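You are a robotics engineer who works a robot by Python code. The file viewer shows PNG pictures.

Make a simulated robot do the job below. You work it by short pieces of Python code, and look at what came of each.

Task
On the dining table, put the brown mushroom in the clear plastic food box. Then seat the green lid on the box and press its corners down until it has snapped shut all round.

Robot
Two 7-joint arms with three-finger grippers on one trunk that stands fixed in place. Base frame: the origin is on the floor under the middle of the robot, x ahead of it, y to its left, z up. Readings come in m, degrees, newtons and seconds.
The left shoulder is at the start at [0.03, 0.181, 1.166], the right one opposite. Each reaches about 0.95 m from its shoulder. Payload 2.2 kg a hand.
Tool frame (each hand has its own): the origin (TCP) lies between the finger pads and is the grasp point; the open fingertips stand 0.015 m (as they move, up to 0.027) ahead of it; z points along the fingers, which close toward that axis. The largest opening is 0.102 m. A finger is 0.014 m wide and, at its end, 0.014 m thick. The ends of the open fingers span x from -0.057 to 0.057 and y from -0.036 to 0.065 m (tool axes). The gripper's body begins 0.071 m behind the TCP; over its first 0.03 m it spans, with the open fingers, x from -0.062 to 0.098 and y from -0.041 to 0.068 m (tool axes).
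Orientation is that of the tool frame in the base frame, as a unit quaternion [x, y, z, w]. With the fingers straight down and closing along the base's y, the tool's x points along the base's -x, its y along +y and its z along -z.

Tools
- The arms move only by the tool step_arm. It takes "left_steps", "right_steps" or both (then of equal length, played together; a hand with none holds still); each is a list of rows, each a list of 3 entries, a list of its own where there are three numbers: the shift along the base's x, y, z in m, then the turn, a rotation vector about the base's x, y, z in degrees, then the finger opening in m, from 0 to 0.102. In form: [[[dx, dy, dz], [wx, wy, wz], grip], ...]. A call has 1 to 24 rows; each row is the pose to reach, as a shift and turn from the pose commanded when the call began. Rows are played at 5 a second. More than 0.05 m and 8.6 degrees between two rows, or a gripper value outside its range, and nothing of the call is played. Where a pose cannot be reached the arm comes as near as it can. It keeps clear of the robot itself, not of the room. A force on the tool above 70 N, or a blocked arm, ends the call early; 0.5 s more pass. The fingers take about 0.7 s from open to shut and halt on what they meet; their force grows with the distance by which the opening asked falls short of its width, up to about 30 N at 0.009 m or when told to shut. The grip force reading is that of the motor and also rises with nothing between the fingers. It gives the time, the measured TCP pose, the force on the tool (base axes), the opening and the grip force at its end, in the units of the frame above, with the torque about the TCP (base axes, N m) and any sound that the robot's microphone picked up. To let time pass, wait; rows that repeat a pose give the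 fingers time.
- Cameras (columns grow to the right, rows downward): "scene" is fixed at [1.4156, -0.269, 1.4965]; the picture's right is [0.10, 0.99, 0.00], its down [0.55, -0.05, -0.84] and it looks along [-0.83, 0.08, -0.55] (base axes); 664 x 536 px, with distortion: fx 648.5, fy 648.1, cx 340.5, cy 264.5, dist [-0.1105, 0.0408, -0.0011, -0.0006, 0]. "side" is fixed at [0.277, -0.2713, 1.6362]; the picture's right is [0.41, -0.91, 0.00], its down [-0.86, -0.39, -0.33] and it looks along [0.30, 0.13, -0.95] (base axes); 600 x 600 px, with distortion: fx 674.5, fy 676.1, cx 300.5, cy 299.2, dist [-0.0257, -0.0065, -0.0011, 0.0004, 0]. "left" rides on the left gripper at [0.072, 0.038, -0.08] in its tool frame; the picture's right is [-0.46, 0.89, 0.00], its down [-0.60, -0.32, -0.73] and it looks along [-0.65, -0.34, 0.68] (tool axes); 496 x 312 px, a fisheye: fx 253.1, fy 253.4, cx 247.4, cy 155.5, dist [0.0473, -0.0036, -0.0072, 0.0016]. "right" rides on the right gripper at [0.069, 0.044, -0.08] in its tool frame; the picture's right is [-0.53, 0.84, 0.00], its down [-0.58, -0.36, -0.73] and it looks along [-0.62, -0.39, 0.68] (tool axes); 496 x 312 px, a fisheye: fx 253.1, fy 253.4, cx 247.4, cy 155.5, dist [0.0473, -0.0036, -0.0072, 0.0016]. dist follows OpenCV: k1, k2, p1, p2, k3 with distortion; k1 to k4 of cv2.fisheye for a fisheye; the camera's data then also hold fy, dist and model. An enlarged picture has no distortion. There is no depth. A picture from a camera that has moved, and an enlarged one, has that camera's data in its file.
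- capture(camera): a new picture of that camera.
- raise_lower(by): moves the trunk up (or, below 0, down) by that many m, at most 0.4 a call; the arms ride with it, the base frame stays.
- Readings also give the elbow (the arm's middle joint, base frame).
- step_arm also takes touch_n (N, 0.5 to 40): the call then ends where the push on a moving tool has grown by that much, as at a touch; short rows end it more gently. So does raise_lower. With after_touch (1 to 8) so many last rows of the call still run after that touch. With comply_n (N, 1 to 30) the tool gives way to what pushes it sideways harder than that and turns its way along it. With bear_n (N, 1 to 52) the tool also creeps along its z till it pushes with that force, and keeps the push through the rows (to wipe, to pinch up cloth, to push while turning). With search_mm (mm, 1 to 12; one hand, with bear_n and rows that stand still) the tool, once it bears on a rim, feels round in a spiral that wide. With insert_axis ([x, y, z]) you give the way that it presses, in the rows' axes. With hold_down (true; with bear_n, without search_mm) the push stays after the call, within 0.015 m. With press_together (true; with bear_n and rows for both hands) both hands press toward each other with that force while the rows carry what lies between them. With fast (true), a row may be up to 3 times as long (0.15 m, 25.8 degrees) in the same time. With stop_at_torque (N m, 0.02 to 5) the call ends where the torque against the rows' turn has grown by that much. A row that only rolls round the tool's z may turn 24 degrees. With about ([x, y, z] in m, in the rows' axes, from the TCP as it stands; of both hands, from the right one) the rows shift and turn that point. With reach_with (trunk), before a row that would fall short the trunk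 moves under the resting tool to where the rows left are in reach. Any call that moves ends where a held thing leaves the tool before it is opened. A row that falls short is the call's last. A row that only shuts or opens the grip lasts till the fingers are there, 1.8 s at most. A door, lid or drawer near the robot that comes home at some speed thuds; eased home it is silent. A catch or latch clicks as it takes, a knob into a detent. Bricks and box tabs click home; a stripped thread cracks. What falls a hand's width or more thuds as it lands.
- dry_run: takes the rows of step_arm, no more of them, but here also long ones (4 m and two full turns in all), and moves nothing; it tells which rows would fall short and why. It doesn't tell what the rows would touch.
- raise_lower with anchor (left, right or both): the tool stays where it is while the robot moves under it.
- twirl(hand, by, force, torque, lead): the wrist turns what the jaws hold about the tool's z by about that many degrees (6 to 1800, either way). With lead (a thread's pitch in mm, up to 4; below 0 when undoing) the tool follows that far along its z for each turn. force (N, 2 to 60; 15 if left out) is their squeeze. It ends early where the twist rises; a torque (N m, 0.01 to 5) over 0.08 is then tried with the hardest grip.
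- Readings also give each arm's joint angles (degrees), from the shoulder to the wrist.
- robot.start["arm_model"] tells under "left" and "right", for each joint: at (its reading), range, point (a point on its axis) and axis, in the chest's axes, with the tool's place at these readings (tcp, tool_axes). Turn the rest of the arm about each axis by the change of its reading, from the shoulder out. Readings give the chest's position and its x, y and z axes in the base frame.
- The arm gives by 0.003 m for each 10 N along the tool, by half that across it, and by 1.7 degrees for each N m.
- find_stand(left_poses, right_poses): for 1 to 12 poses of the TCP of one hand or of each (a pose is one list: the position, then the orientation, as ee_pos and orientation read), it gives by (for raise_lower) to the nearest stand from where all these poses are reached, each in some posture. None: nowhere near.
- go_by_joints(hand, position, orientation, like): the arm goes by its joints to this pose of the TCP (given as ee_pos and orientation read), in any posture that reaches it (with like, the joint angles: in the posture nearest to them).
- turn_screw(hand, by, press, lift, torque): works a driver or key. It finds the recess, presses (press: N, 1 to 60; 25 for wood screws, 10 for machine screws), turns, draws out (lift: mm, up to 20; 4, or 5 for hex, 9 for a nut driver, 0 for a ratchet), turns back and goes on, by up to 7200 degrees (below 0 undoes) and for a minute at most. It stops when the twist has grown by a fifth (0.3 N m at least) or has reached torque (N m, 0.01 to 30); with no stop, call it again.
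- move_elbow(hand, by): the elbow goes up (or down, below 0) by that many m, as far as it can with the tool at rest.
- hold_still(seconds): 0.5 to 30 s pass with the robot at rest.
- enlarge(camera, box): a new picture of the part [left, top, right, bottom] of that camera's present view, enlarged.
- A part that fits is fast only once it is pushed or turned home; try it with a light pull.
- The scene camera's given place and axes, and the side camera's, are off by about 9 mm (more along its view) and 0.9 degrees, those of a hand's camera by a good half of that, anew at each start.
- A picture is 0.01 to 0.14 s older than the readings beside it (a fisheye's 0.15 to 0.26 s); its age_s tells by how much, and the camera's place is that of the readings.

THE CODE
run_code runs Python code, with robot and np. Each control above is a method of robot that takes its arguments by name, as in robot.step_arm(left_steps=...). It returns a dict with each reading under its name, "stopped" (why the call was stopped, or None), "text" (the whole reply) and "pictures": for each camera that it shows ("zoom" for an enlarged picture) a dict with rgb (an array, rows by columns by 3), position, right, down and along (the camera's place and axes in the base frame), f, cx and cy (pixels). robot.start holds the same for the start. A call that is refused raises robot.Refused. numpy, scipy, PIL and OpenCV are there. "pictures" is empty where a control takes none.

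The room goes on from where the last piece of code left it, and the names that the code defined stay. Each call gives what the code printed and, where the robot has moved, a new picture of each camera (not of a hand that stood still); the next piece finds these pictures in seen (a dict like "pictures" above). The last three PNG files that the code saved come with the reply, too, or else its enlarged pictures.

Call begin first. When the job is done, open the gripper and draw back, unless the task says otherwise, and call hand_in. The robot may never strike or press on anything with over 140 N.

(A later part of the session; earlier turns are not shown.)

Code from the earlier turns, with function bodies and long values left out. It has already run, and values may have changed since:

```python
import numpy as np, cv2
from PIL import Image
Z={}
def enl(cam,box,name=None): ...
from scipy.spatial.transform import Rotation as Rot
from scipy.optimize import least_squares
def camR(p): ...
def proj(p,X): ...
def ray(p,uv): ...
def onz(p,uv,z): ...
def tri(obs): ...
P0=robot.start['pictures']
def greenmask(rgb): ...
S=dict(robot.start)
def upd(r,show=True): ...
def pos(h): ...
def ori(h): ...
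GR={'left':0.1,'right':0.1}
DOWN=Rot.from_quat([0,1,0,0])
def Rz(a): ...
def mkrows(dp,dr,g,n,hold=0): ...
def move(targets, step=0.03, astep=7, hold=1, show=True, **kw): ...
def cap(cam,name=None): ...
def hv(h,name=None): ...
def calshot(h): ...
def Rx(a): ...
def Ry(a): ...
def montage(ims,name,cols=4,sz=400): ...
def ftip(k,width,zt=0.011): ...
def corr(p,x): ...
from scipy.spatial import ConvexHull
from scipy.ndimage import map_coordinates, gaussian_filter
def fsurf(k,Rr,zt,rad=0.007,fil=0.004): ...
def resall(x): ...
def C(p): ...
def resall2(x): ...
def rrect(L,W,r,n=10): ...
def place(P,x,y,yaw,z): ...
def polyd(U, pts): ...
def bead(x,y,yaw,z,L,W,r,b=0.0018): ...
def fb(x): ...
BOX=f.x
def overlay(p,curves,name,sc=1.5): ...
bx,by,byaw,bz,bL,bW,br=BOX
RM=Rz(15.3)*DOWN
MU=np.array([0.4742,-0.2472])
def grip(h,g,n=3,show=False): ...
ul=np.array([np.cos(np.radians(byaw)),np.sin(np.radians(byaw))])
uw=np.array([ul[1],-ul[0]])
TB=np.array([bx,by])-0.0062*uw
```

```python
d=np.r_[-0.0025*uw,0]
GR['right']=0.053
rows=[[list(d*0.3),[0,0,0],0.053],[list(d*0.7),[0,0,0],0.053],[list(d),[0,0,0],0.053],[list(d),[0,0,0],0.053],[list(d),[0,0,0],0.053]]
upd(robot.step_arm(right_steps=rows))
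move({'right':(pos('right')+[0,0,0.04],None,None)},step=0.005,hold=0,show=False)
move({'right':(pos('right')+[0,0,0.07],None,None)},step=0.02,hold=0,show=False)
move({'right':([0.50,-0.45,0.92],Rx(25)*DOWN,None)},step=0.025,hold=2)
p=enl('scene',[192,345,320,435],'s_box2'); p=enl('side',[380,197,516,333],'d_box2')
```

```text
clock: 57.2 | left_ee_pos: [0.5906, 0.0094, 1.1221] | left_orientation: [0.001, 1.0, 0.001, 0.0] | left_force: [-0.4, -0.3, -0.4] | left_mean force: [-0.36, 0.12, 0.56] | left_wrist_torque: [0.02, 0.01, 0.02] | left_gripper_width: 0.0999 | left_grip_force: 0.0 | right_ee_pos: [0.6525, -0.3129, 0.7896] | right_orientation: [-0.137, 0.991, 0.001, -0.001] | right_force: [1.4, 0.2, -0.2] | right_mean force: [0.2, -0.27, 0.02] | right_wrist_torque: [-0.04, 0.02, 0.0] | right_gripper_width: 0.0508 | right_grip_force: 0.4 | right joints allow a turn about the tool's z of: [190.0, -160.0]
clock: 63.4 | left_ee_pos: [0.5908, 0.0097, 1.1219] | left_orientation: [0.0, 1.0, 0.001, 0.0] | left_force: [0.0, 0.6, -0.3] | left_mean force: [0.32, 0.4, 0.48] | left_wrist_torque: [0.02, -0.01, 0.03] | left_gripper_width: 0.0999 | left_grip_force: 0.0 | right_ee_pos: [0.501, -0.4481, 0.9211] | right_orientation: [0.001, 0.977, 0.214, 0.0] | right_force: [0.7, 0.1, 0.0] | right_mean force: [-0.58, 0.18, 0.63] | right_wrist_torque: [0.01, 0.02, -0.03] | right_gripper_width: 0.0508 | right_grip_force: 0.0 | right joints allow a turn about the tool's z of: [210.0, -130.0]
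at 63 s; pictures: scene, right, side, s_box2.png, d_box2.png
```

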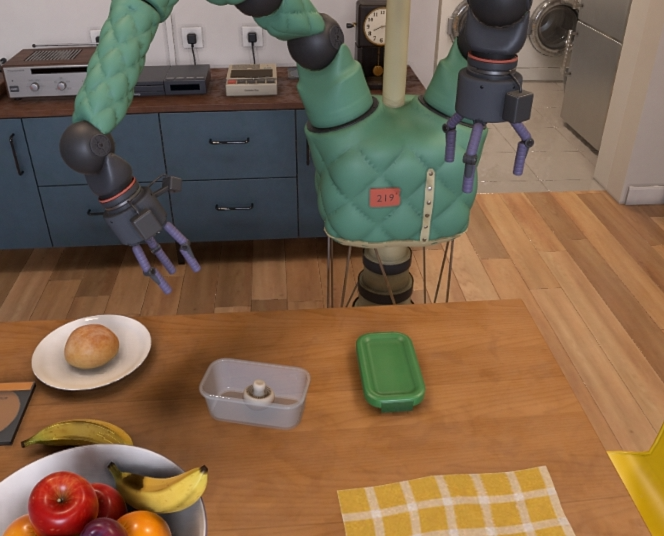

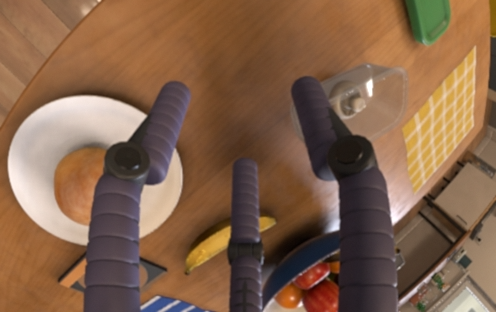

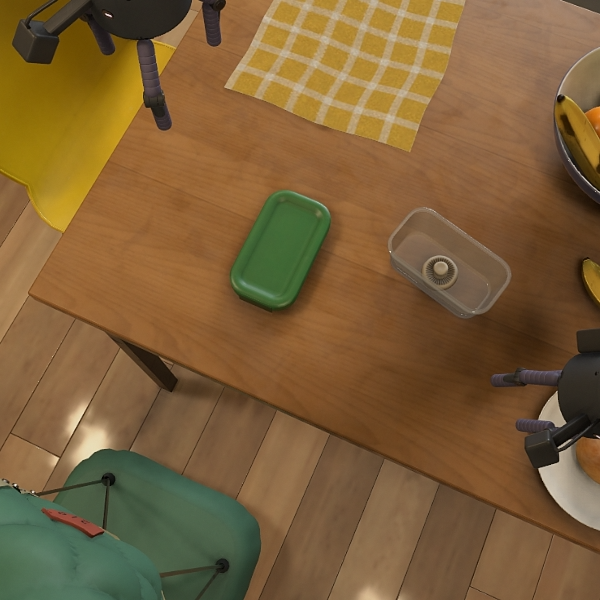

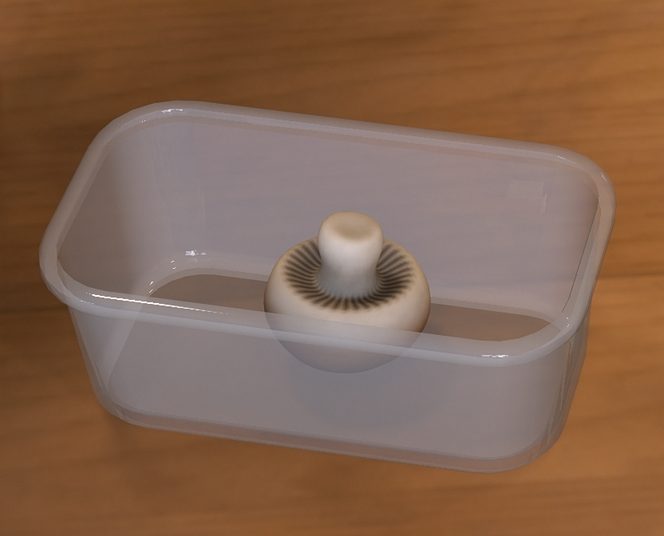

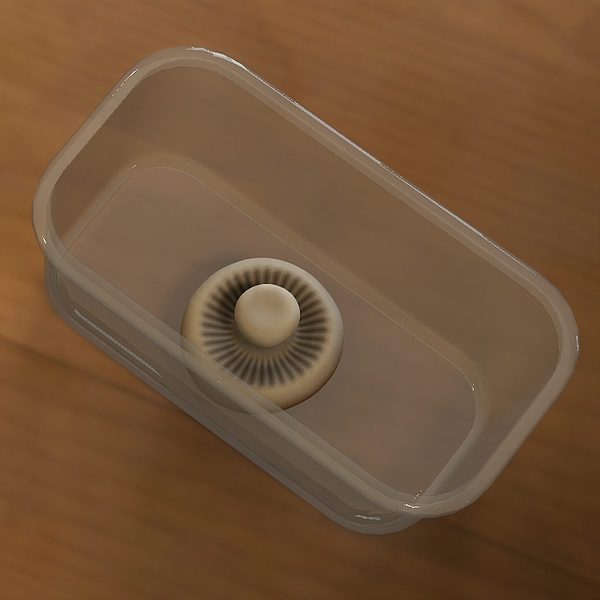

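```python
def hull_samples(U,step=8):
    h=ConvexHull(U); V=U[h.vertices]; V2=np.roll(V,-1,0); d=np.linalg.norm(V2-V,axis=1); cum=np.r_[0,np.cumsum(d)]
    s=np.arange(0,cum[-1],step); j=np.searchsorted(cum,s,side='right')-1; t=((s-cum[j])/d[j])[:,None]
    P=V[j]*(1-t)+V2[j]*t; T=(V2-V)[j]/d[j][:,None]; N=np.c_[T[:,1],-T[:,0]]
    if ((P-U.mean(0))*N).sum()<0: N=-N
    return P,N
def edges(ch,P,N,w,thr,sign=-1):
    s=np.arange(-w,w+.01,0.25); out=[]
    for p_,n in zip(P,N):
        T=np.array([-n[1],n[0]]); v=0
        for o in(-1.5,0,1.5):
            L=p_+s[:,None]*n+o*T; v=v+map_coordinates(ch,[L[:,1],L[:,0]],order=1,mode='nearest')/3
        g=sign*np.gradient(v)/0.25; m=np.argmax(g)
        if 1<m<len(s)-2 and g[m]>thr: out.append(p_+s[m]*n)
    return np.array(out)
def bluech(p):
    im=p['rgb'].astype(float); return gaussian_filter((im[...,2]-im[...,0])/(im.sum(2)+20),0.7)
def fitbox(pics,x0,free=True,ws=(14,6,3)):
    x=np.array(x0,float)
    for w in ws:
        E=[]
        for p in pics:
            q=C(p); P,N=hull_samples(proj(q,bead(*x))); E.append((q,edges(bluech(p),P,N,w,0.008)))
        def fb(y):
            xx=np.r_[y,x[len(y):]]; B=bead(*xx); return np.concatenate([polyd(proj(q,B),e) for q,e in E])
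        n=7 if (free and w<=6) else 3
        f=least_squares(fb,x[:n],x_scale=[.01,.01,1,.01,.01,.01,.01][:n],loss='cauchy',f_scale=1.0); x[:n]=f.x
    print('box',x,len(f.fun),np.median(np.abs(f.fun))); return x
B1=fitbox([Z['s_box'],Z['d_box']],BOX)
B2=fitbox([Z['s_box2'],Z['d_box2']],B1+[0.0015,-0.002,0,0,0,0,0])
def lidpts(x,y,yaw,zb,L,W,r,h,fil=0.005,tilt=(0,0)):
    P=[place(rrect(L,W,r),0,0,0,0)]
    for t in np.linspace(0,np.pi/2,6):
        k=fil*(1-np.cos(t)); P.append(place(rrect(L-2*k,W-2*k,r-k),0,0,0,h-fil+fil*np.sin(t)))
    P=np.vstack(P); R=Rot.from_rotvec([tilt[0],tilt[1],0],degrees=True)*Rz(yaw)
    return R.apply(P)+[x,y,zb]
def greench(p):
    im=p['rgb'].astype(float); return gaussian_filter((im[...,1]-im[...,0])/(im.sum(2)+20),0.7)
pl1=enl('scene',[340,320,440,420],'s_lid'); pl2=enl('side',[215,180,350,320],'d_lid')
x=np.array([0.605,-0.094,0,0.759,0.168,0.099,0.03,0.014,0.005])
for w in (25,12,6,3):
    E=[]
    for p in (pl1,pl2):
        q=C(p); P,N=hull_samples(proj(q,lidpts(*x))); E.append((q,edges(greench(p),P,N,w,0.02)))
    def fb(y):
        B=lidpts(*y); return np.r_[np.concatenate([polyd(proj(q,B),e) for q,e in E]),(y[8]-0.005)/0.002]
    f=least_squares(fb,x,x_scale=[.01,.01,1,.01,.01,.01,.01,.01,.01],loss='cauchy',f_scale=1.0 if w<10 else 3); x=f.x
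    print(x,len(f.fun),np.median(np.abs(f.fun)))
LID=x
lx,ly,lyaw,lz,lL,lW,lr,lh,lf=LID
cv=[(place(rrect(lL,lW,lr),lx,ly,lyaw,lz),(255,0,0)),(place(rrect(lL,lW,lr),lx,ly,lyaw,lz+lh-lf),(0,255,255))]
overlay(C(pl1),cv,'o1'); overlay(C(pl2),cv,'o2')
```

```text
box [ 0.6594 -0.3169 74.9623  0.8098  0.1621  0.0914  0.026 ] 302 0.2581873076406467
box [ 0.6621 -0.3176 74.9043  0.8097  0.1621  0.0915  0.0261] 300 0.24856313302041144
[ 0.6018 -0.1003 -0.1175  0.7538  0.1675  0.0968  0.0284  0.0324  0.0144] 298 0.6848382496487773
[ 0.6016 -0.1008 -0.1114  0.7519  0.1638  0.0953  0.026   0.0328  0.0074] 329 0.700102223767999
[ 0.6019 -0.1008 -0.0675  0.7514  0.1628  0.0951  0.0255  0.0345  0.0081] 326 0.5334427652932163
[ 0.6019 -0.1008 -0.0804  0.7514  0.1628  0.095   0.0255  0.0344  0.0077] 274 0.37103049319418346
at 63 s; pictures: d_lid.png, o1.png, o2.png
```

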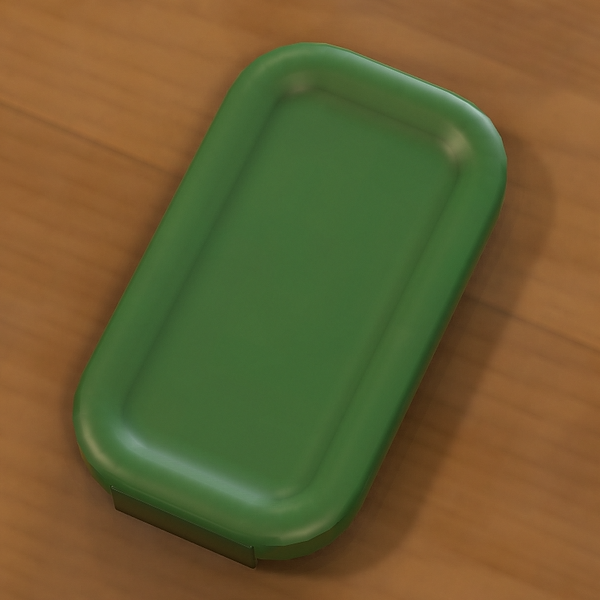

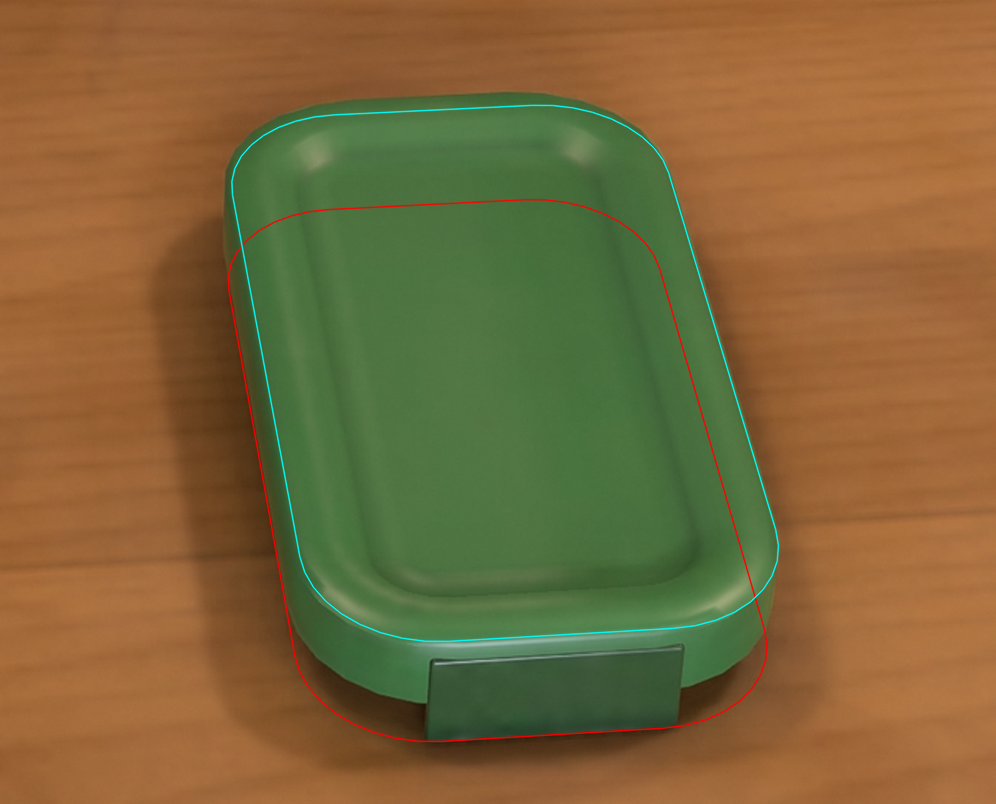

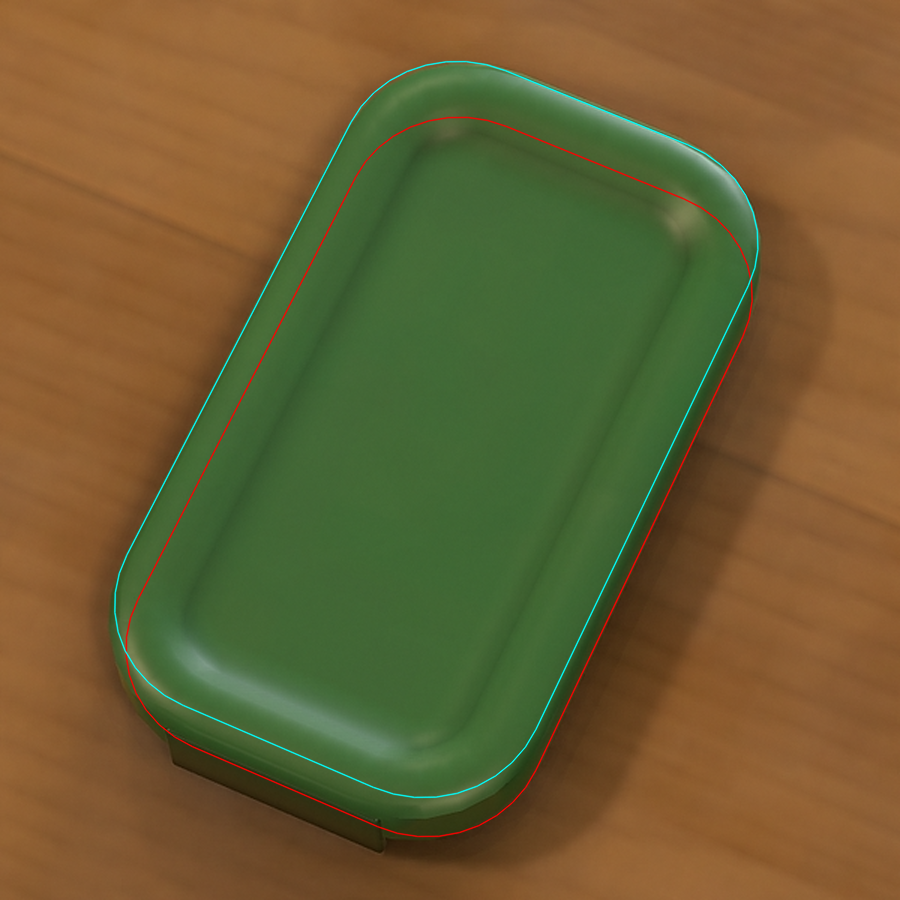

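```python
def lidT(x,y,yaw,zb,tilt=(0,0)):
    R=Rot.from_rotvec([tilt[0],tilt[1],0],degrees=True)*Rz(yaw); return lambda P: R.apply(P)+[x,y,zb]
tabobs=[(pl1,(1,-1,1),(434,662)),(pl1,(1,1,1),(684,647)),(pl1,(1,-1,0),(426,739)),(pl1,(1,1,0),(678,724)),(pl2,(-1,1,1),(168,730)),(pl2,(-1,-1,1),(377,822)),(pl2,(-1,1,0),(174,763)),(pl2,(-1,-1,0),(383,852))]
x=np.array([0.602,-0.1008,0,0.759,0.169,0.098,0.029,0.019,0.005, 0.0865,0.0245,-0.008,0.011])
def tabpts(y,s): return np.array([[s*y[9],a*y[10],z] for a in(-1,1) for z in(y[11],y[12])])
for w in (12,6,3):
    E=[]
    for p in (pl1,pl2):
        q=C(p); P,N=hull_samples(proj(q,lidpts(*x[:9]))); T=lidT(*x[:4])
        keep=np.ones(len(P),bool)
        for s in(-1,1): keep&=polyd(proj(q,T(tabpts(x,s))),P)>12
        E.append((q,edges(greench(p),P[keep],N[keep],w,0.02)))
    def fb(y):
        B=lidpts(*y[:9]); T=lidT(*y[:4])
        tb=[(proj(C(p),T([a*y[9],b*y[10],y[12] if c else y[11]]))[0]-(np.array(uv)+0.5)/1.5+0.5) for p,(a,b,c),uv in tabobs]
        return np.r_[np.concatenate([polyd(proj(q,B),e) for q,e in E]),(y[8]-0.005)/0.002,np.ravel(tb),(y[3]+y[11]-0.7505)/0.001]
    f=least_squares(fb,x,x_scale=[.01,.01,1]+[.01]*10,loss='soft_l1',f_scale=1.0); x=f.x
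    print(x,len(f.fun),np.median(np.abs(f.fun)),f.fun[-17:].round(1))
LID=x
lx,ly,lyaw,lz,lL,lW,lr,lh,lf=LID[:9]
cv=[(place(rrect(lL,lW,lr),lx,ly,lyaw,lz),(255,0,0)),(place(rrect(lL,lW,lr),lx,ly,lyaw,lz+lh-lf),(0,255,255))]+[(lidT(*LID[:4])(tabpts(LID,s))[[0,1,3,2]],(255,255,0)) for s in(-1,1)]
overlay(C(pl1),cv,'o1'); overlay(C(pl2),cv,'o2')
```

```text
[ 0.5999 -0.1013 -0.0016  0.7619  0.1695  0.097   0.03    0.0162  0.001   0.0847  0.0246 -0.0087  0.012 ] 265 0.37226830556051027 [-1.1  0.1 -0.2  0.2  0.6  0.6 -1.6  0.5 -2.5 -0.4  0.1 -0.6 -1.2 -1.2 -1.7 -0.6  2.8]
[ 0.5999 -0.1013 -0.0084  0.7621  0.1691  0.0971  0.0297  0.0162  0.0012  0.0847  0.0246 -0.0088  0.0119] 273 0.2936636680698257 [-1.2  0.1 -0.2  0.2  0.6  0.5 -1.6  0.5 -2.5 -0.4  0.1 -0.6 -1.3 -1.2 -1.7 -0.6  2.8]
[ 0.5998 -0.1013 -0.0136  0.7621  0.1694  0.0971  0.0299  0.016   0.0012  0.0847  0.0246 -0.0089  0.0118] 271 0.2849582438863365 [-1.2  0.1 -0.3  0.2  0.5  0.5 -1.7  0.5 -2.5 -0.3  0.  -0.6 -1.3 -1.2 -1.7 -0.6  2.7]
at 63 s; pictures: o1.png, o2.png
```

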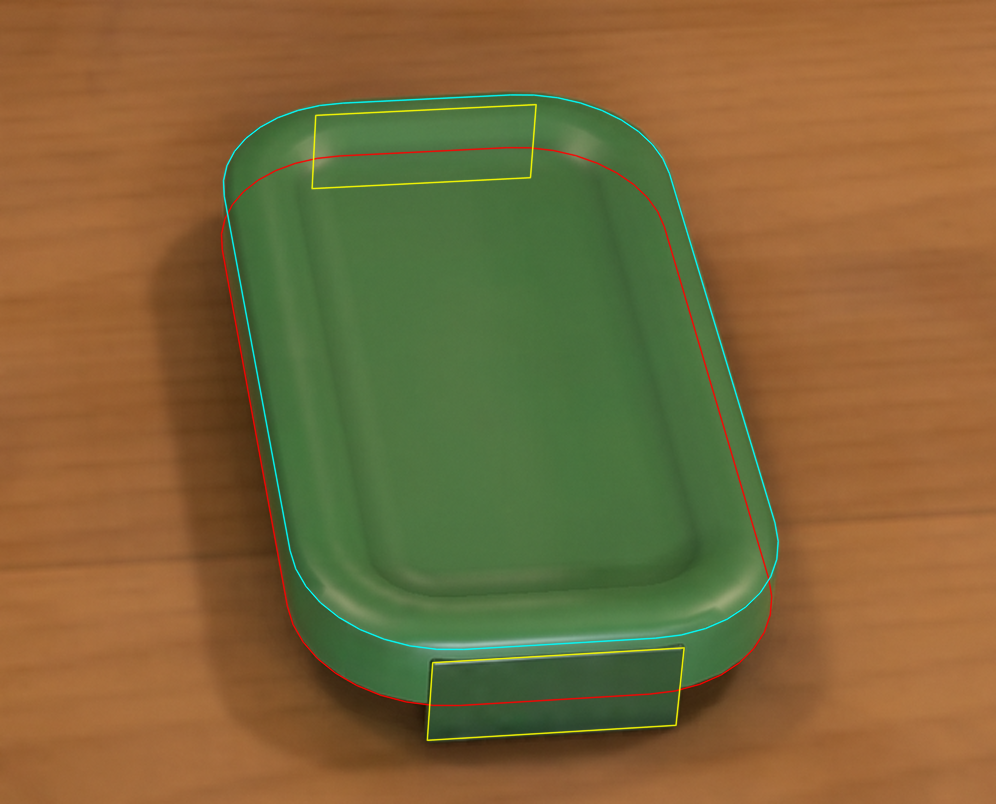

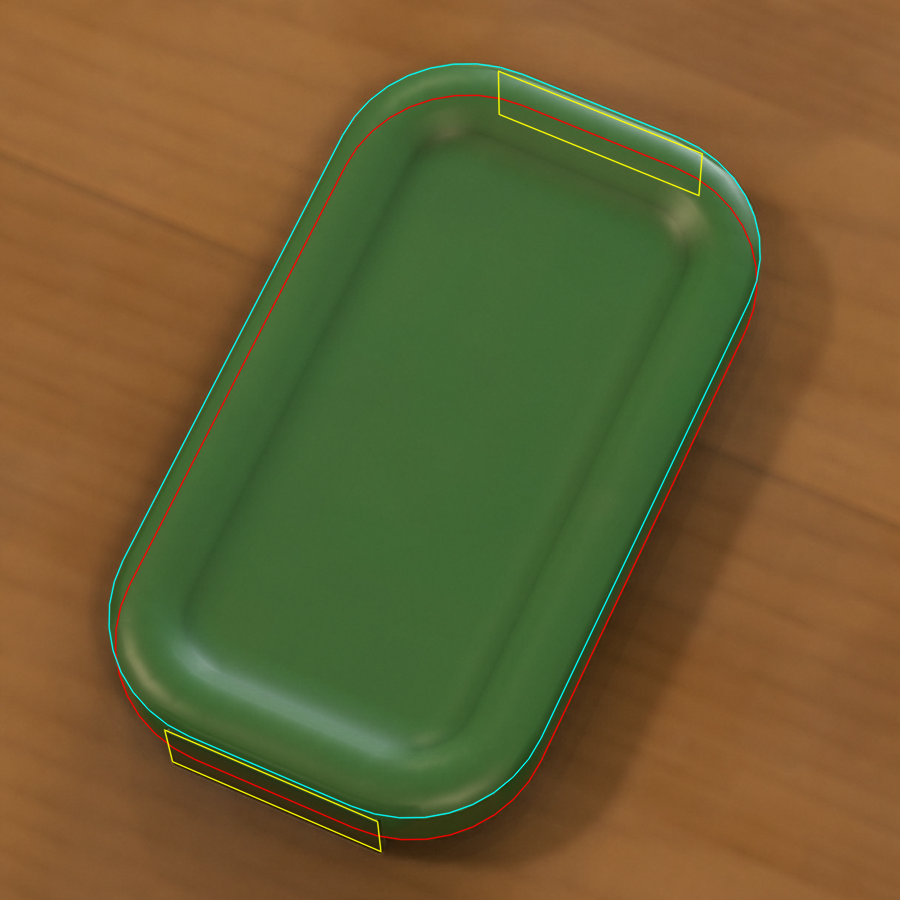

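```python
TILT=25
def handposes(x,y,yaw,zb,gap=0.0):
    R=Rz(yaw); o=np.array([x,y,zb])
    return {'left':(o+R.apply([0.0987+gap,0.0075,0.022]),R*Rx(-TILT)*Rz(-90)*DOWN),
            'right':(o+R.apply([-0.1007-gap,0,0.0205]),R*Rz(90)*DOWN)}
def aslist(pr): return list(map(float,np.r_[pr[0],pr[1].as_quat()]))
cfgs=[(lx,ly,0,lz,0.012),(lx,ly,0,lz+0.08,0.012),(0.60,-0.17,37,0.85,0),(B2[0],B2[1],B2[2],0.85,0),(B2[0],B2[1],B2[2],0.80,0.015)]
HP=[handposes(*c) for c in cfgs]
r=robot.find_stand(left_poses=[aslist(h['left']) for h in HP],right_poses=[aslist(h['right']) for h in HP]); print(r['text'])
print(S['chest position'],S['trunk travel left (down, up)'],S['left_elbow'],S['right_elbow'])
def dry(seq):
    a={}
    for h in seq[0]:
        a[h+'_steps']=[[list(map(float,s[h][0]-pos(h))),list(map(float,(s[h][1]*ori(h).inv()).as_rotvec(degrees=True))),GR[h]] for s in seq]
    r=robot.dry_run(**a); print(r['text']); return r
r=dry([HP[1],HP[0],HP[1],HP[2],HP[3],HP[4]])
```

```text
by: None
[0.004, -0.0017, 1.1615] [-0.248, 0.292] [0.2894, 0.1689, 1.4351] [0.2481, -0.4217, 1.3435]
right hand would fall short: row 6 (row 6: joint 7 at its end (1 is at the shoulder); short by 0.044 m and 0.0 degrees; another posture of the arm reaches the last pose; with reach_with the robot looks for a place from which the rows are in reach)
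at 63 s; pictures: scene, side
```

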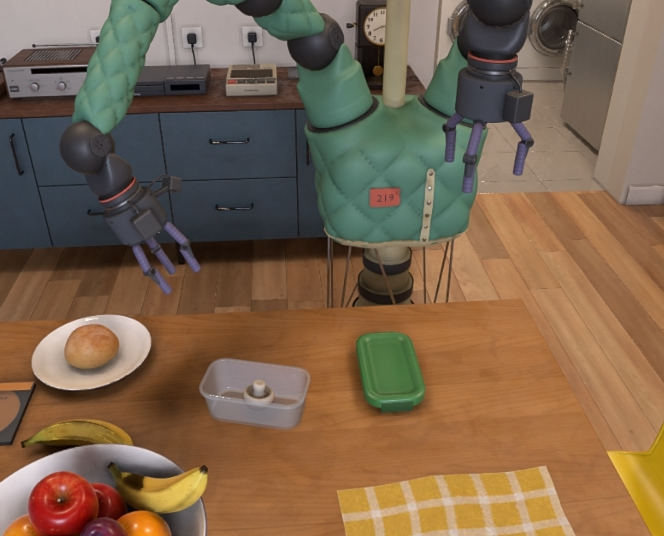

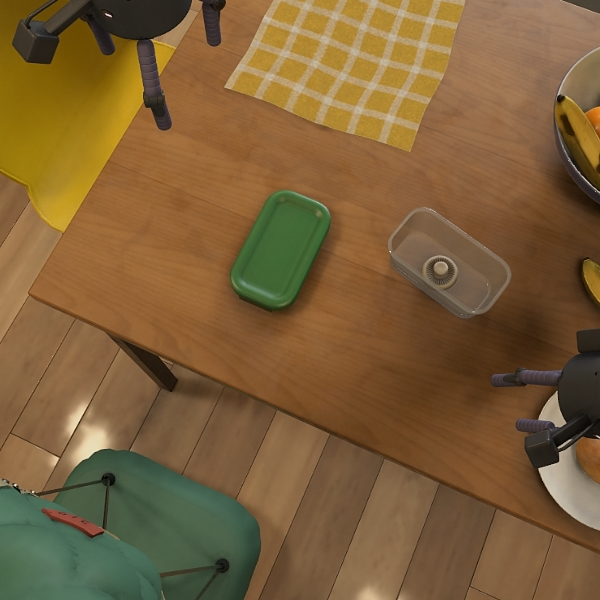

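```python
def handposes(x,y,yaw,zb,gap=0.0):
    R=Rz(yaw); o=np.array([x,y,zb])
    return {'left':(o+R.apply([0.0987+gap,0.0075,0.022]),R*Rx(-TILT)*Rz(-90)*DOWN),
            'right':(o+R.apply([-0.1007-gap,0,0.0205]),R*Rz(-30)*DOWN)}
HP=[handposes(*c) for c in cfgs]
for h in('left','right'):
    for hp in HP:
        p_,R_=hp[h]; w=p_-R_.apply([0,0,0.228]); sh=np.array([0.03,0.181 if h=='left' else -0.181,1.162])
        print(h,p_,w,np.linalg.norm(w-sh).round(3),np.linalg.norm(w-sh+[0,0,0.1]).round(3),robot.find_stand(**{h+'_poses':[aslist(hp[h])]})['text'])
r=robot.find_stand(left_poses=[aslist(h['left']) for h in HP],right_poses=[aslist(h['right']) for h in HP]); print(r['text'])
r=dry([HP[1],HP[0],HP[1],HP[2],HP[3],HP[4]])
```

```text
left [ 0.7105 -0.0938  0.7841] [0.7105 0.0025 0.9908] 0.724 0.707 by: None
left [ 0.7105 -0.0938  0.8641] [0.7105 0.0025 1.0708] 0.709 0.704 by: None
left [ 0.6743 -0.1046  0.872 ] [ 0.6163 -0.0277  1.0786] 0.628 0.623 by: 0.0
left [ 0.6806 -0.2203  0.872 ] [ 0.5875 -0.1952  1.0786] 0.678 0.673 by: 0.0
left [ 0.6845 -0.2059  0.822 ] [ 0.5914 -0.1808  1.0286] 0.681 0.669 by: -0.1
right [ 0.4871 -0.1013  0.7826] [ 0.4871 -0.1013  1.0106] 0.488 0.467 by: 0.0
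right [ 0.4871 -0.1013  0.8626] [ 0.4871 -0.1013  1.0906] 0.469 0.465 by: 0.0
right [ 0.5196 -0.2306  0.8705] [ 0.5196 -0.2306  1.0985] 0.496 0.493 by: 0.0
right [ 0.6359 -0.4148  0.8705] [ 0.6359 -0.4148  1.0985] 0.653 0.65 by: 0.0
right [ 0.632  -0.4293  0.8205] [ 0.632  -0.4293  1.0485] 0.661 0.651 by: -0.1
by: None
every row is in reach
at 63 s; pictures: scene, side
```

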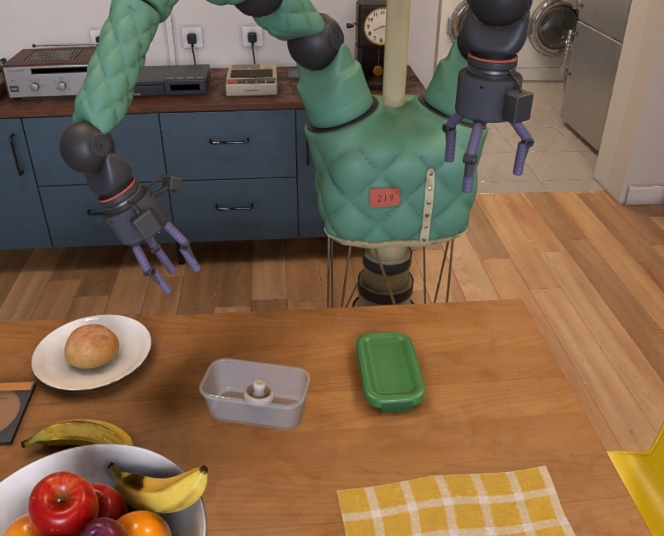

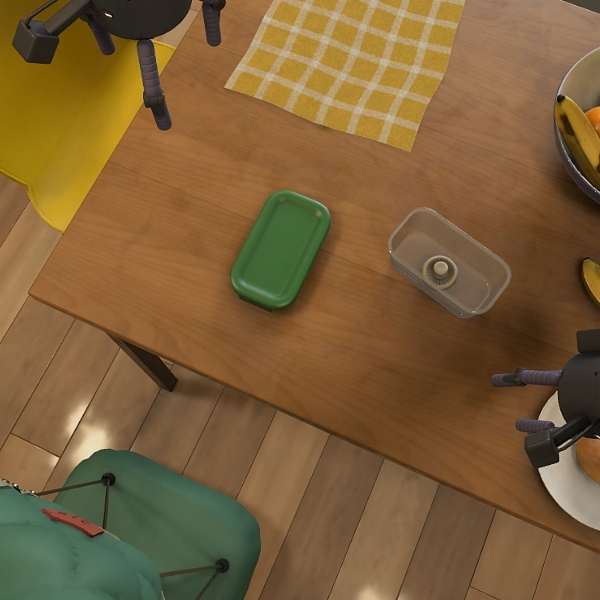

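```python
def brief(r):
    ex=[l for l in r['text'].split('\n') if ':' not in l[:32] or l.startswith('heard') or l.startswith('stopped')]
    print('t',S['clock'],*[f"{h[0]} {pos(h)} F{r.get(h+'_mean force',S[h+'_force'])} w{S[h+'_gripper_width']}" for h in('left','right')],[e for e in ex if 'joints allow' not in e])
def mv(t,**kw):
    r=move(t,show=False,**kw); brief(r); return r
mv({'left':([0.50,0.28,1.10],DOWN,0.014),'right':([0.55,-0.30,0.95],DOWN,0.0)},hold=2)
brief(upd(robot.raise_lower(by=-0.10,anchor='both'),False))
print(S['chest position'])
mv({'right':([0.648,-0.18,0.90],DOWN,0.0)},hold=1)
mv({'right':([0.648,-0.18,0.83],DOWN,0.0)},hold=1,step=0.02)
mv({'right':([0.648,-0.18,0.782],DOWN,0.0)},hold=1,step=0.005,touch_n=3)
p=enl('scene',[280,300,440,430],'s1')
```

```text
t 66.8 l [0.4978 0.279  1.1031] F[-0.14, 0.43, -0.13] w0.0118 r [ 0.5482 -0.3016  0.949 ] F[0.11, 0.26, -0.18] w0.0001 []
t 68.9 l [0.4975 0.2805 1.1036] F[0.6, 0.4, 0.4] w0.0118 r [ 0.5482 -0.3016  0.9493] F[-0.8, 0.2, -0.4] w0.0001 []
[0.0032, -0.0003, 1.0638]
t 70.7 l [0.4972 0.2809 1.1031] F[0.9, 0.3, -0.7] w0.0118 r [ 0.6484 -0.1807  0.8982] F[-0.2, 0.4, -0.2] w0.0001 []
t 71.9 l [0.4975 0.2789 1.1022] F[0.5, 0.2, 0.4] w0.0118 r [ 0.6466 -0.1791  0.8299] F[0.6, 0.1, -0.4] w0.0001 []
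t 74.6 l [0.4974 0.279  1.1022] F[-0.6, 0.5, -0.5] w0.0118 r [ 0.6491 -0.1792  0.7831] F[-0.2, 0.0, 0.1] w0.0001 []
at 75 s; pictures: scene, right, left, side, s1.png
```

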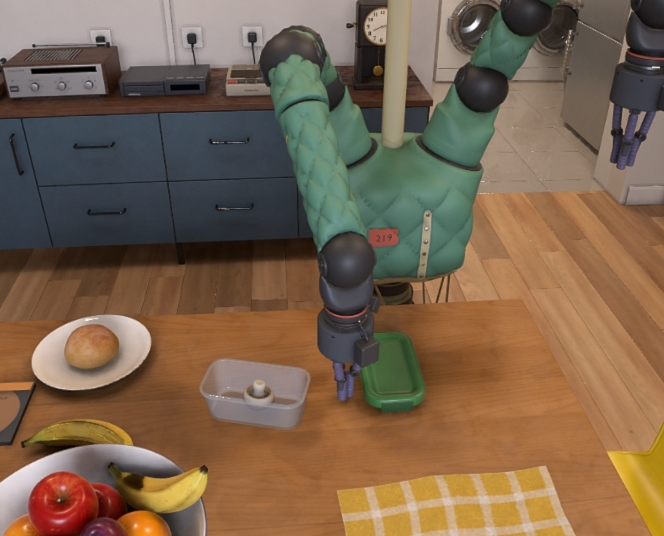

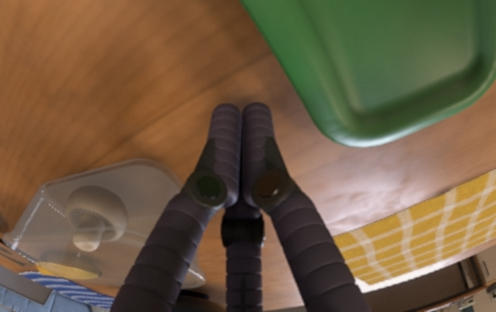

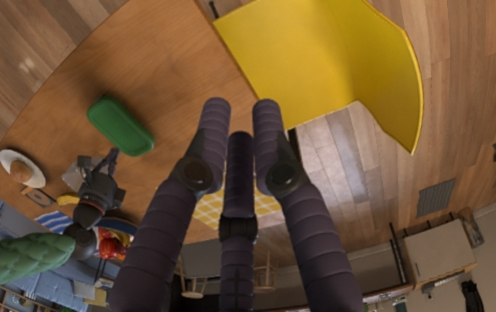

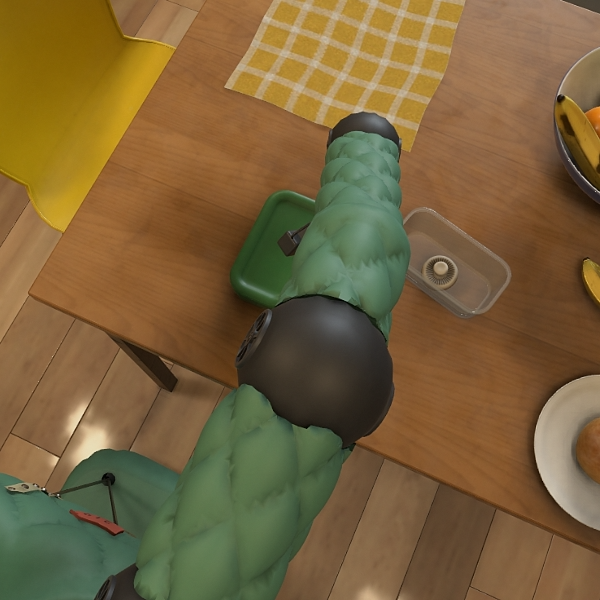

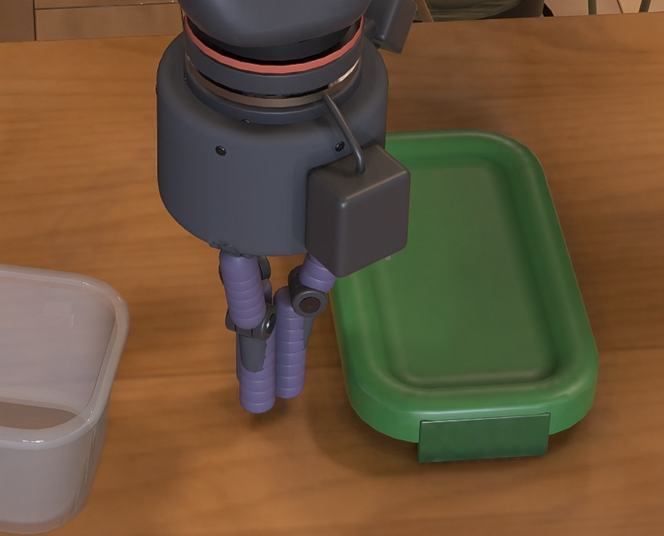

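```python
PV=np.array([0.517,-0.101,0.783]); rel=np.array([0.129,-0.0635,0])
def arc(a0,a1,n):
    p0=pos('right'); R0=ori('right'); rows=[]
    for a in np.linspace(a0,a1,n):
        rows.append([list(map(float,PV+Rz(a).apply(rel)-p0)),list(map(float,(Rz(a)*DOWN*R0.inv()).as_rotvec(degrees=True))),0.0])
    r=upd(robot.step_arm(right_steps=rows,touch_n=6),False); brief(r)
mv({'right':(PV+rel+[0,-0.003,0],DOWN,0.0)},step=0.004,hold=0)
arc(0,30,18)
p=enl('scene',[320,280,480,420],'s1')
```

```text
t 75.9 l [0.4975 0.2791 1.1021] F[-0.5, -0.4, 0.5] w0.0118 r [ 0.6448 -0.1678  0.7826] F[0.4, -1.1, 0.1] w0.0001 []
t 80.2 l [0.4975 0.2793 1.102 ] F[-0.2, 0.4, -0.1] w0.0118 r [ 0.6635 -0.0914  0.7843] F[0.1, 0.2, -0.3] w0.0001 []
at 80 s; pictures: scene, right, side, s1.png
```

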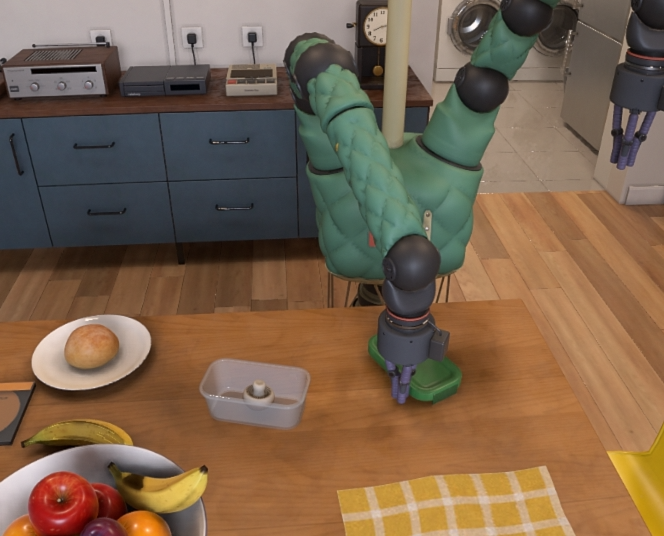

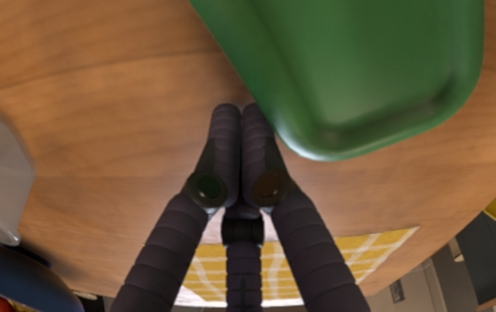

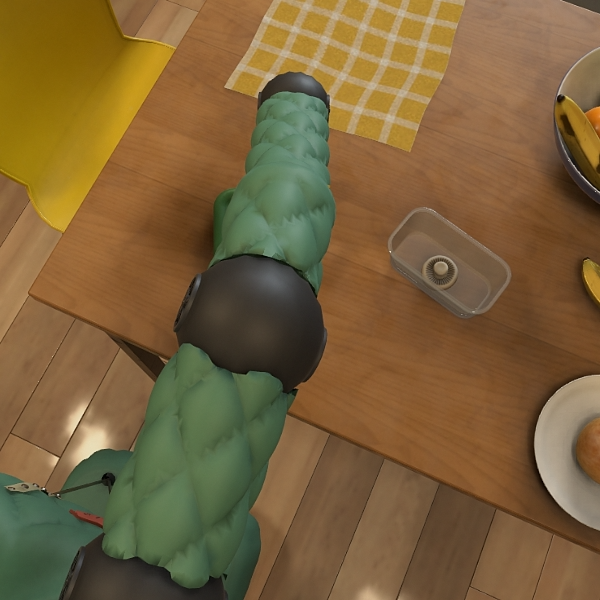

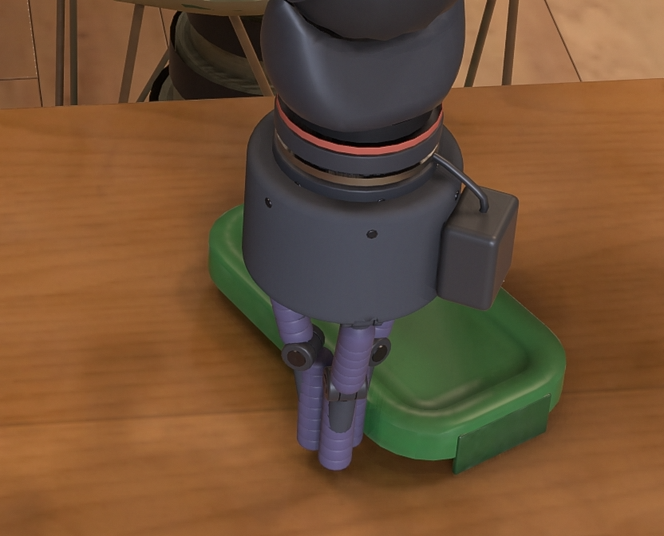

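```python
arc(31,70,22)
back=Rz(70).apply([0,-0.012,0])
mv({'right':(pos('right')+back,None,0.0)},step=0.006,hold=0)
mv({'right':(pos('right')+[0,0,0.10],None,0.0)},step=0.025,hold=0)
mv({'right':([0.52,-0.30,0.92],Rx(15)*Rz(40)*DOWN,0.022)},step=0.03,hold=2)
def fitlid(pics,x0,free=(0,1,2),ws=(25,12,6,3),masks=None,show=True,thr=0.02):
    # x = x,y,yaw,zb,tiltx,tilty
    x=np.array(x0,float); free=list(free)
    def model(x): return lidpts(x[0],x[1],x[2],x[3],*LID[4:9],tilt=x[4:6])
    for w in ws:
        E=[]
        for i,p in enumerate(pics):
            q=C(p) if 'hand' not in p else p; P,N=hull_samples(proj(q,model(x)),step=6); T=lidT(*x[:4],tilt=x[4:6])
            keep=(P[:,0]>3)&(P[:,1]>3)&(P[:,0]<p['rgb'].shape[1]-3)&(P[:,1]<p['rgb'].shape[0]-3)
            for s in(-1,1): keep&=polyd(proj(q,T(tabpts(LID,s))),P)>max(6,w)
            if masks is not None and masks[i] is not None: keep&=masks[i](P)
            E.append((q,edges(greench(p),P[keep],N[keep],w,thr)))
        def fb(y):
            xx=x.copy(); xx[free]=y; B=model(xx)
            return np.concatenate([polyd(proj(q,B),e) for q,e in E if len(e)])
        f=least_squares(fb,x[free],x_scale=np.array([.01,.01,1,.01,1,1])[free],loss='cauchy',f_scale=1.0 if w<10 else 3); x[free]=f.x
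    if show: print('lid',x,[len(e) for q,e in E],np.median(np.abs(f.fun)).round(2))
    return x
def lidcurves(x):
    T=lidT(*x[:4],tilt=x[4:6]); o=place(rrect(lL,lW,lr),0,0,0,0)
    return [(T(o),(255,0,0)),(T(o+[0,0,lh-lf]),(0,255,255))]+[(T(tabpts(LID,s))[[0,1,3,2]],(255,255,0)) for s in(-1,1)]
def boxaround(cam,X,m=12):
    U=proj(C(P0[cam]),X); W,Hh=(664,536) if cam=='scene' else (600,600)
    return [int(max(0,U[:,0].min()-m)),int(max(0,U[:,1].min()-m)),int(min(W,U[:,0].max()+m)),int(min(Hh,U[:,1].max()+m))]
def lidpics(x,m=14):
    X=lidpts(x[0],x[1],x[2],x[3],*LID[4:9]); return [enl(c,boxaround(c,X,m)) for c in('scene','side')]
x0=[0.548,-0.025,70,lz,0,0]
pp=lidpics(x0,25)
m=greenmask(pp[1]['rgb']); c=max(cv2.findContours(m,cv2.RETR_EXTERNAL,cv2.CHAIN_APPROX_NONE)[0],key=len)[:,0]
(cx_,cy_),(a_,b_),an=cv2.minAreaRect((onz(C(pp[1]),c,0.77)[:,:2]*1000).astype(np.float32)); print(cx_,cy_,a_,b_,an)
x0=[cx_/1000,cy_/1000,an if a_>b_ else an+90,lz,0,0]
L1=fitlid(pp,x0); fitlid(pp,L1,free=range(6),ws=(4,3))
overlay(C(pp[0]),lidcurves(L1),'o1'); overlay(C(pp[1]),lidcurves(L1),'o2')
```

```text
t 85.8 l [0.4983 0.2807 1.1031] F[-0.4, 1.1, 0.5] w0.0118 r [ 0.6184 -0.0024  0.7832] F[0.6, -0.5, -0.4] w0.0001 []
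t 86.5 l [0.4984 0.2806 1.103 ] F[-0.3, 0.2, -0.6] w0.0118 r [ 0.6303 -0.0067  0.7833] F[0.0, -0.1, 1.0] w0.0001 []
t 87.9 l [0.4985 0.2807 1.1029] F[0.4, 0.0, -0.5] w0.0118 r [ 0.6297 -0.0067  0.8797] F[-0.5, -0.1, 0.6] w0.0001 []
t 91.5 l [0.4973 0.2797 1.1031] F[0.02, 0.06, 0.3] w0.0118 r [ 0.5215 -0.3021  0.9208] F[-0.25, -0.47, 0.09] w0.0199 []
540.9137573242188 -15.596473693847656 173.56655883789062 98.67391204833984 62.63299560546875
lid [ 0.5399 -0.0162 62.6192  0.7621  0.      0.    ] [143, 156] 0.5
lid [ 0.5399 -0.0163 62.5979  0.7626  0.1245  0.2633] [144, 156] 0.23
at 91 s; pictures: scene, right, side, o1.png, o2.png
```

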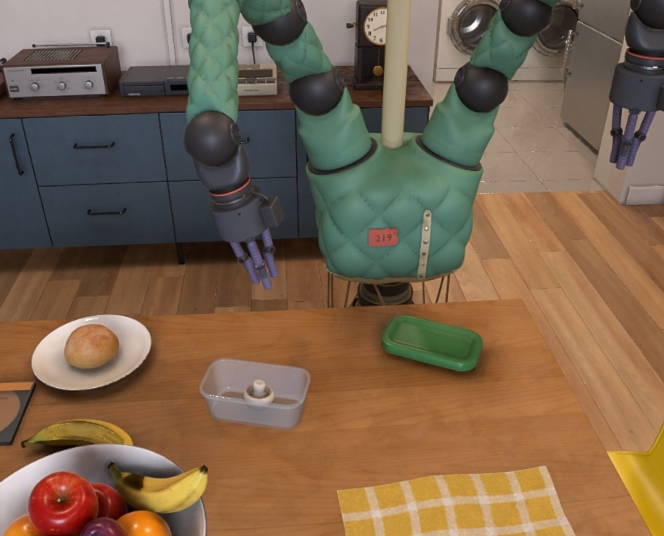

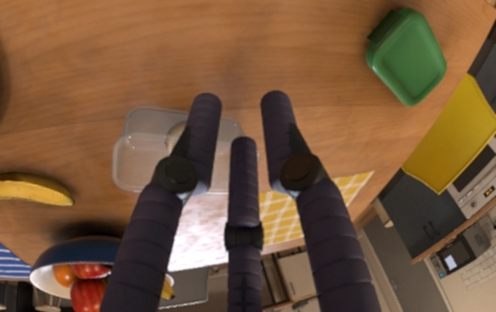

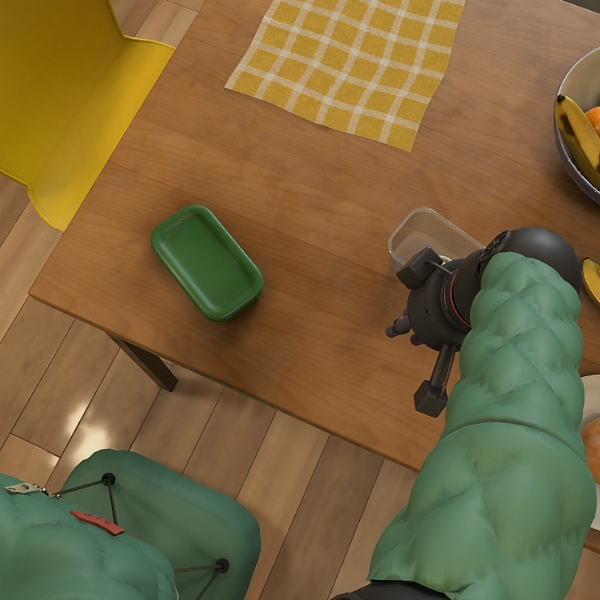

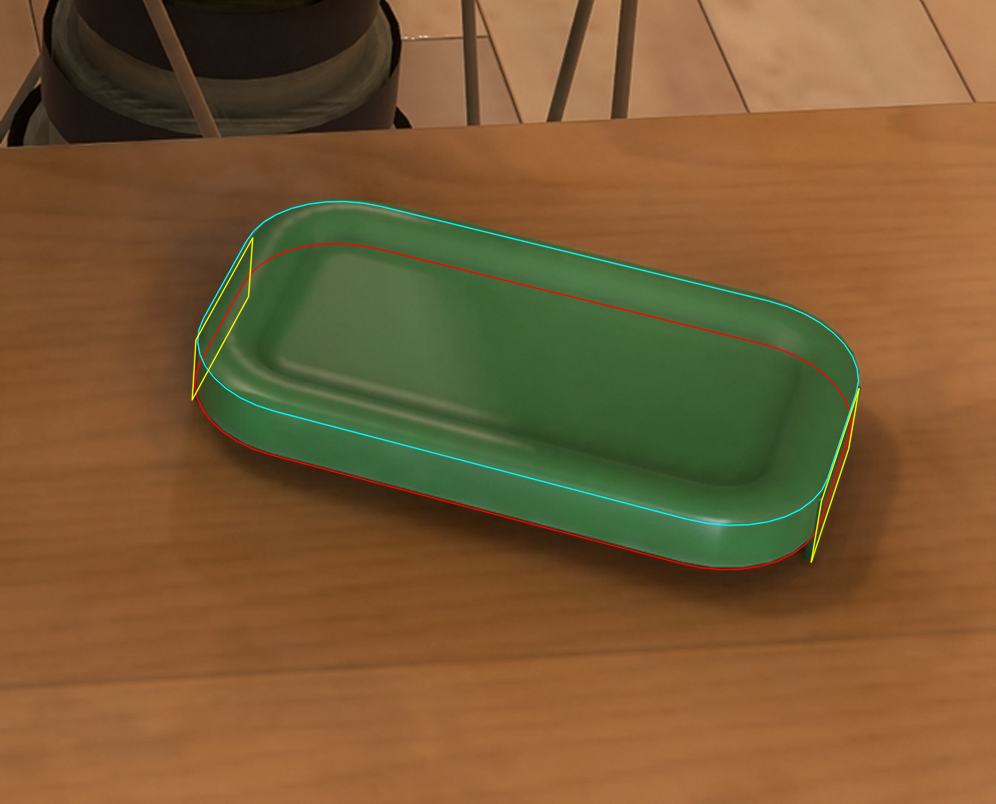

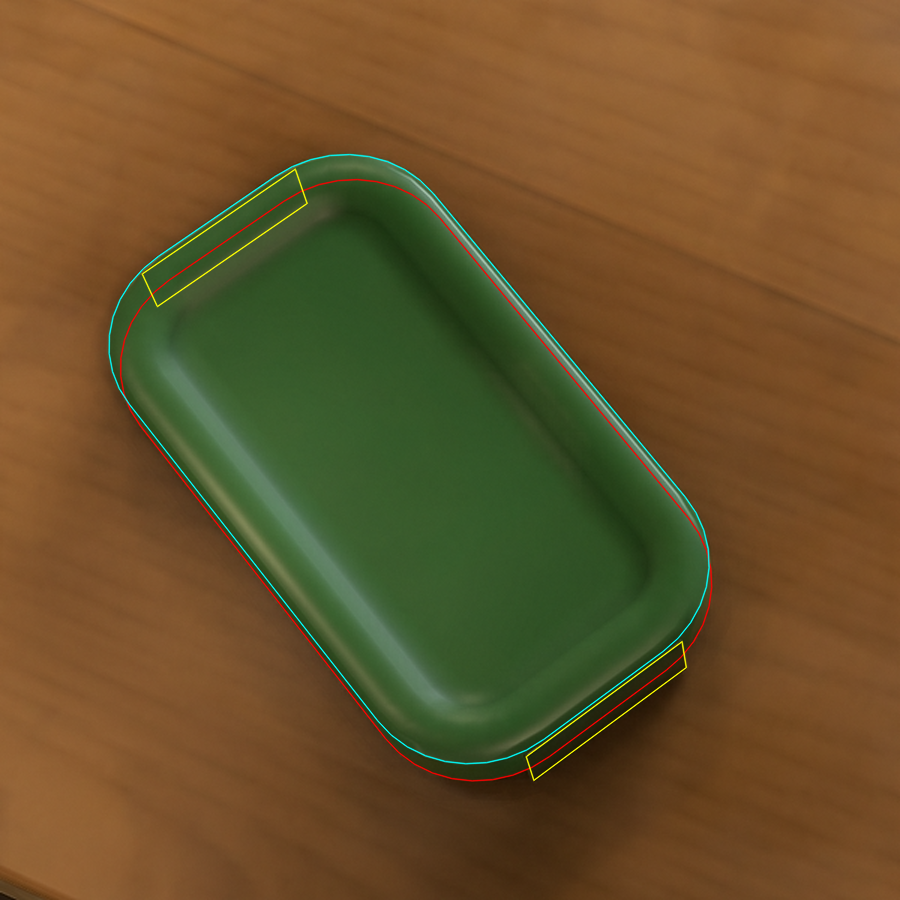

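```python
GR['left']=0.014; GR['right']=0.022
def goto(hp,**kw): return mv({h:(hp[h][0],hp[h][1],None) for h in hp},**kw)
hA=handposes(L1[0],L1[1],L1[2],lz+0.08,0.010); hB=handposes(L1[0],L1[1],L1[2],lz,0.010)
dry([hA,hB,hA,handposes(B2[0],B2[1],B2[2],0.85),handposes(B2[0],B2[1],B2[2],0.795,0.015)])
goto(hA,hold=2)
goto(handposes(L1[0],L1[1],L1[2],lz+0.035,0.010),hold=1,step=0.015)
goto(handposes(L1[0],L1[1],L1[2],lz+0.001,0.010),hold=2,step=0.004,touch_n=3)
print(hB['left'][0],hB['right'][0],S['left_elbow'],S['right_elbow'])
pp=lidpics(L1,25)
Image.fromarray(pp[0]['rgb']).save('o1.png');Image.fromarray(pp[1]['rgb']).save('o2.png')
```

```text
every row is in reach
t 94.3 l [0.5833 0.0828 0.8636] F[0.6, -0.24, -0.77] w0.0118 r [ 0.4867 -0.1143  0.8655] F[-0.28, 0.36, 0.13] w0.0199 []
t 95.6 l [0.5834 0.0841 0.8183] F[-0.2, -0.3, 0.5] w0.0118 r [ 0.49   -0.1125  0.8167] F[-0.9, -0.2, 0.5] w0.0199 []
t 98.0 l [0.5831 0.0844 0.7859] F[0.0, 0.08, -0.22] w0.0118 r [ 0.4902 -0.1144  0.7826] F[-0.14, -0.04, -0.25] w0.0199 []
[0.5833 0.0838 0.7841] [ 0.489  -0.1145  0.7826] [0.3036, 0.238, 1.2649] [0.3016, -0.234, 1.2867]
at 98 s; pictures: scene, right, left, side, o1.png, o2.png
```

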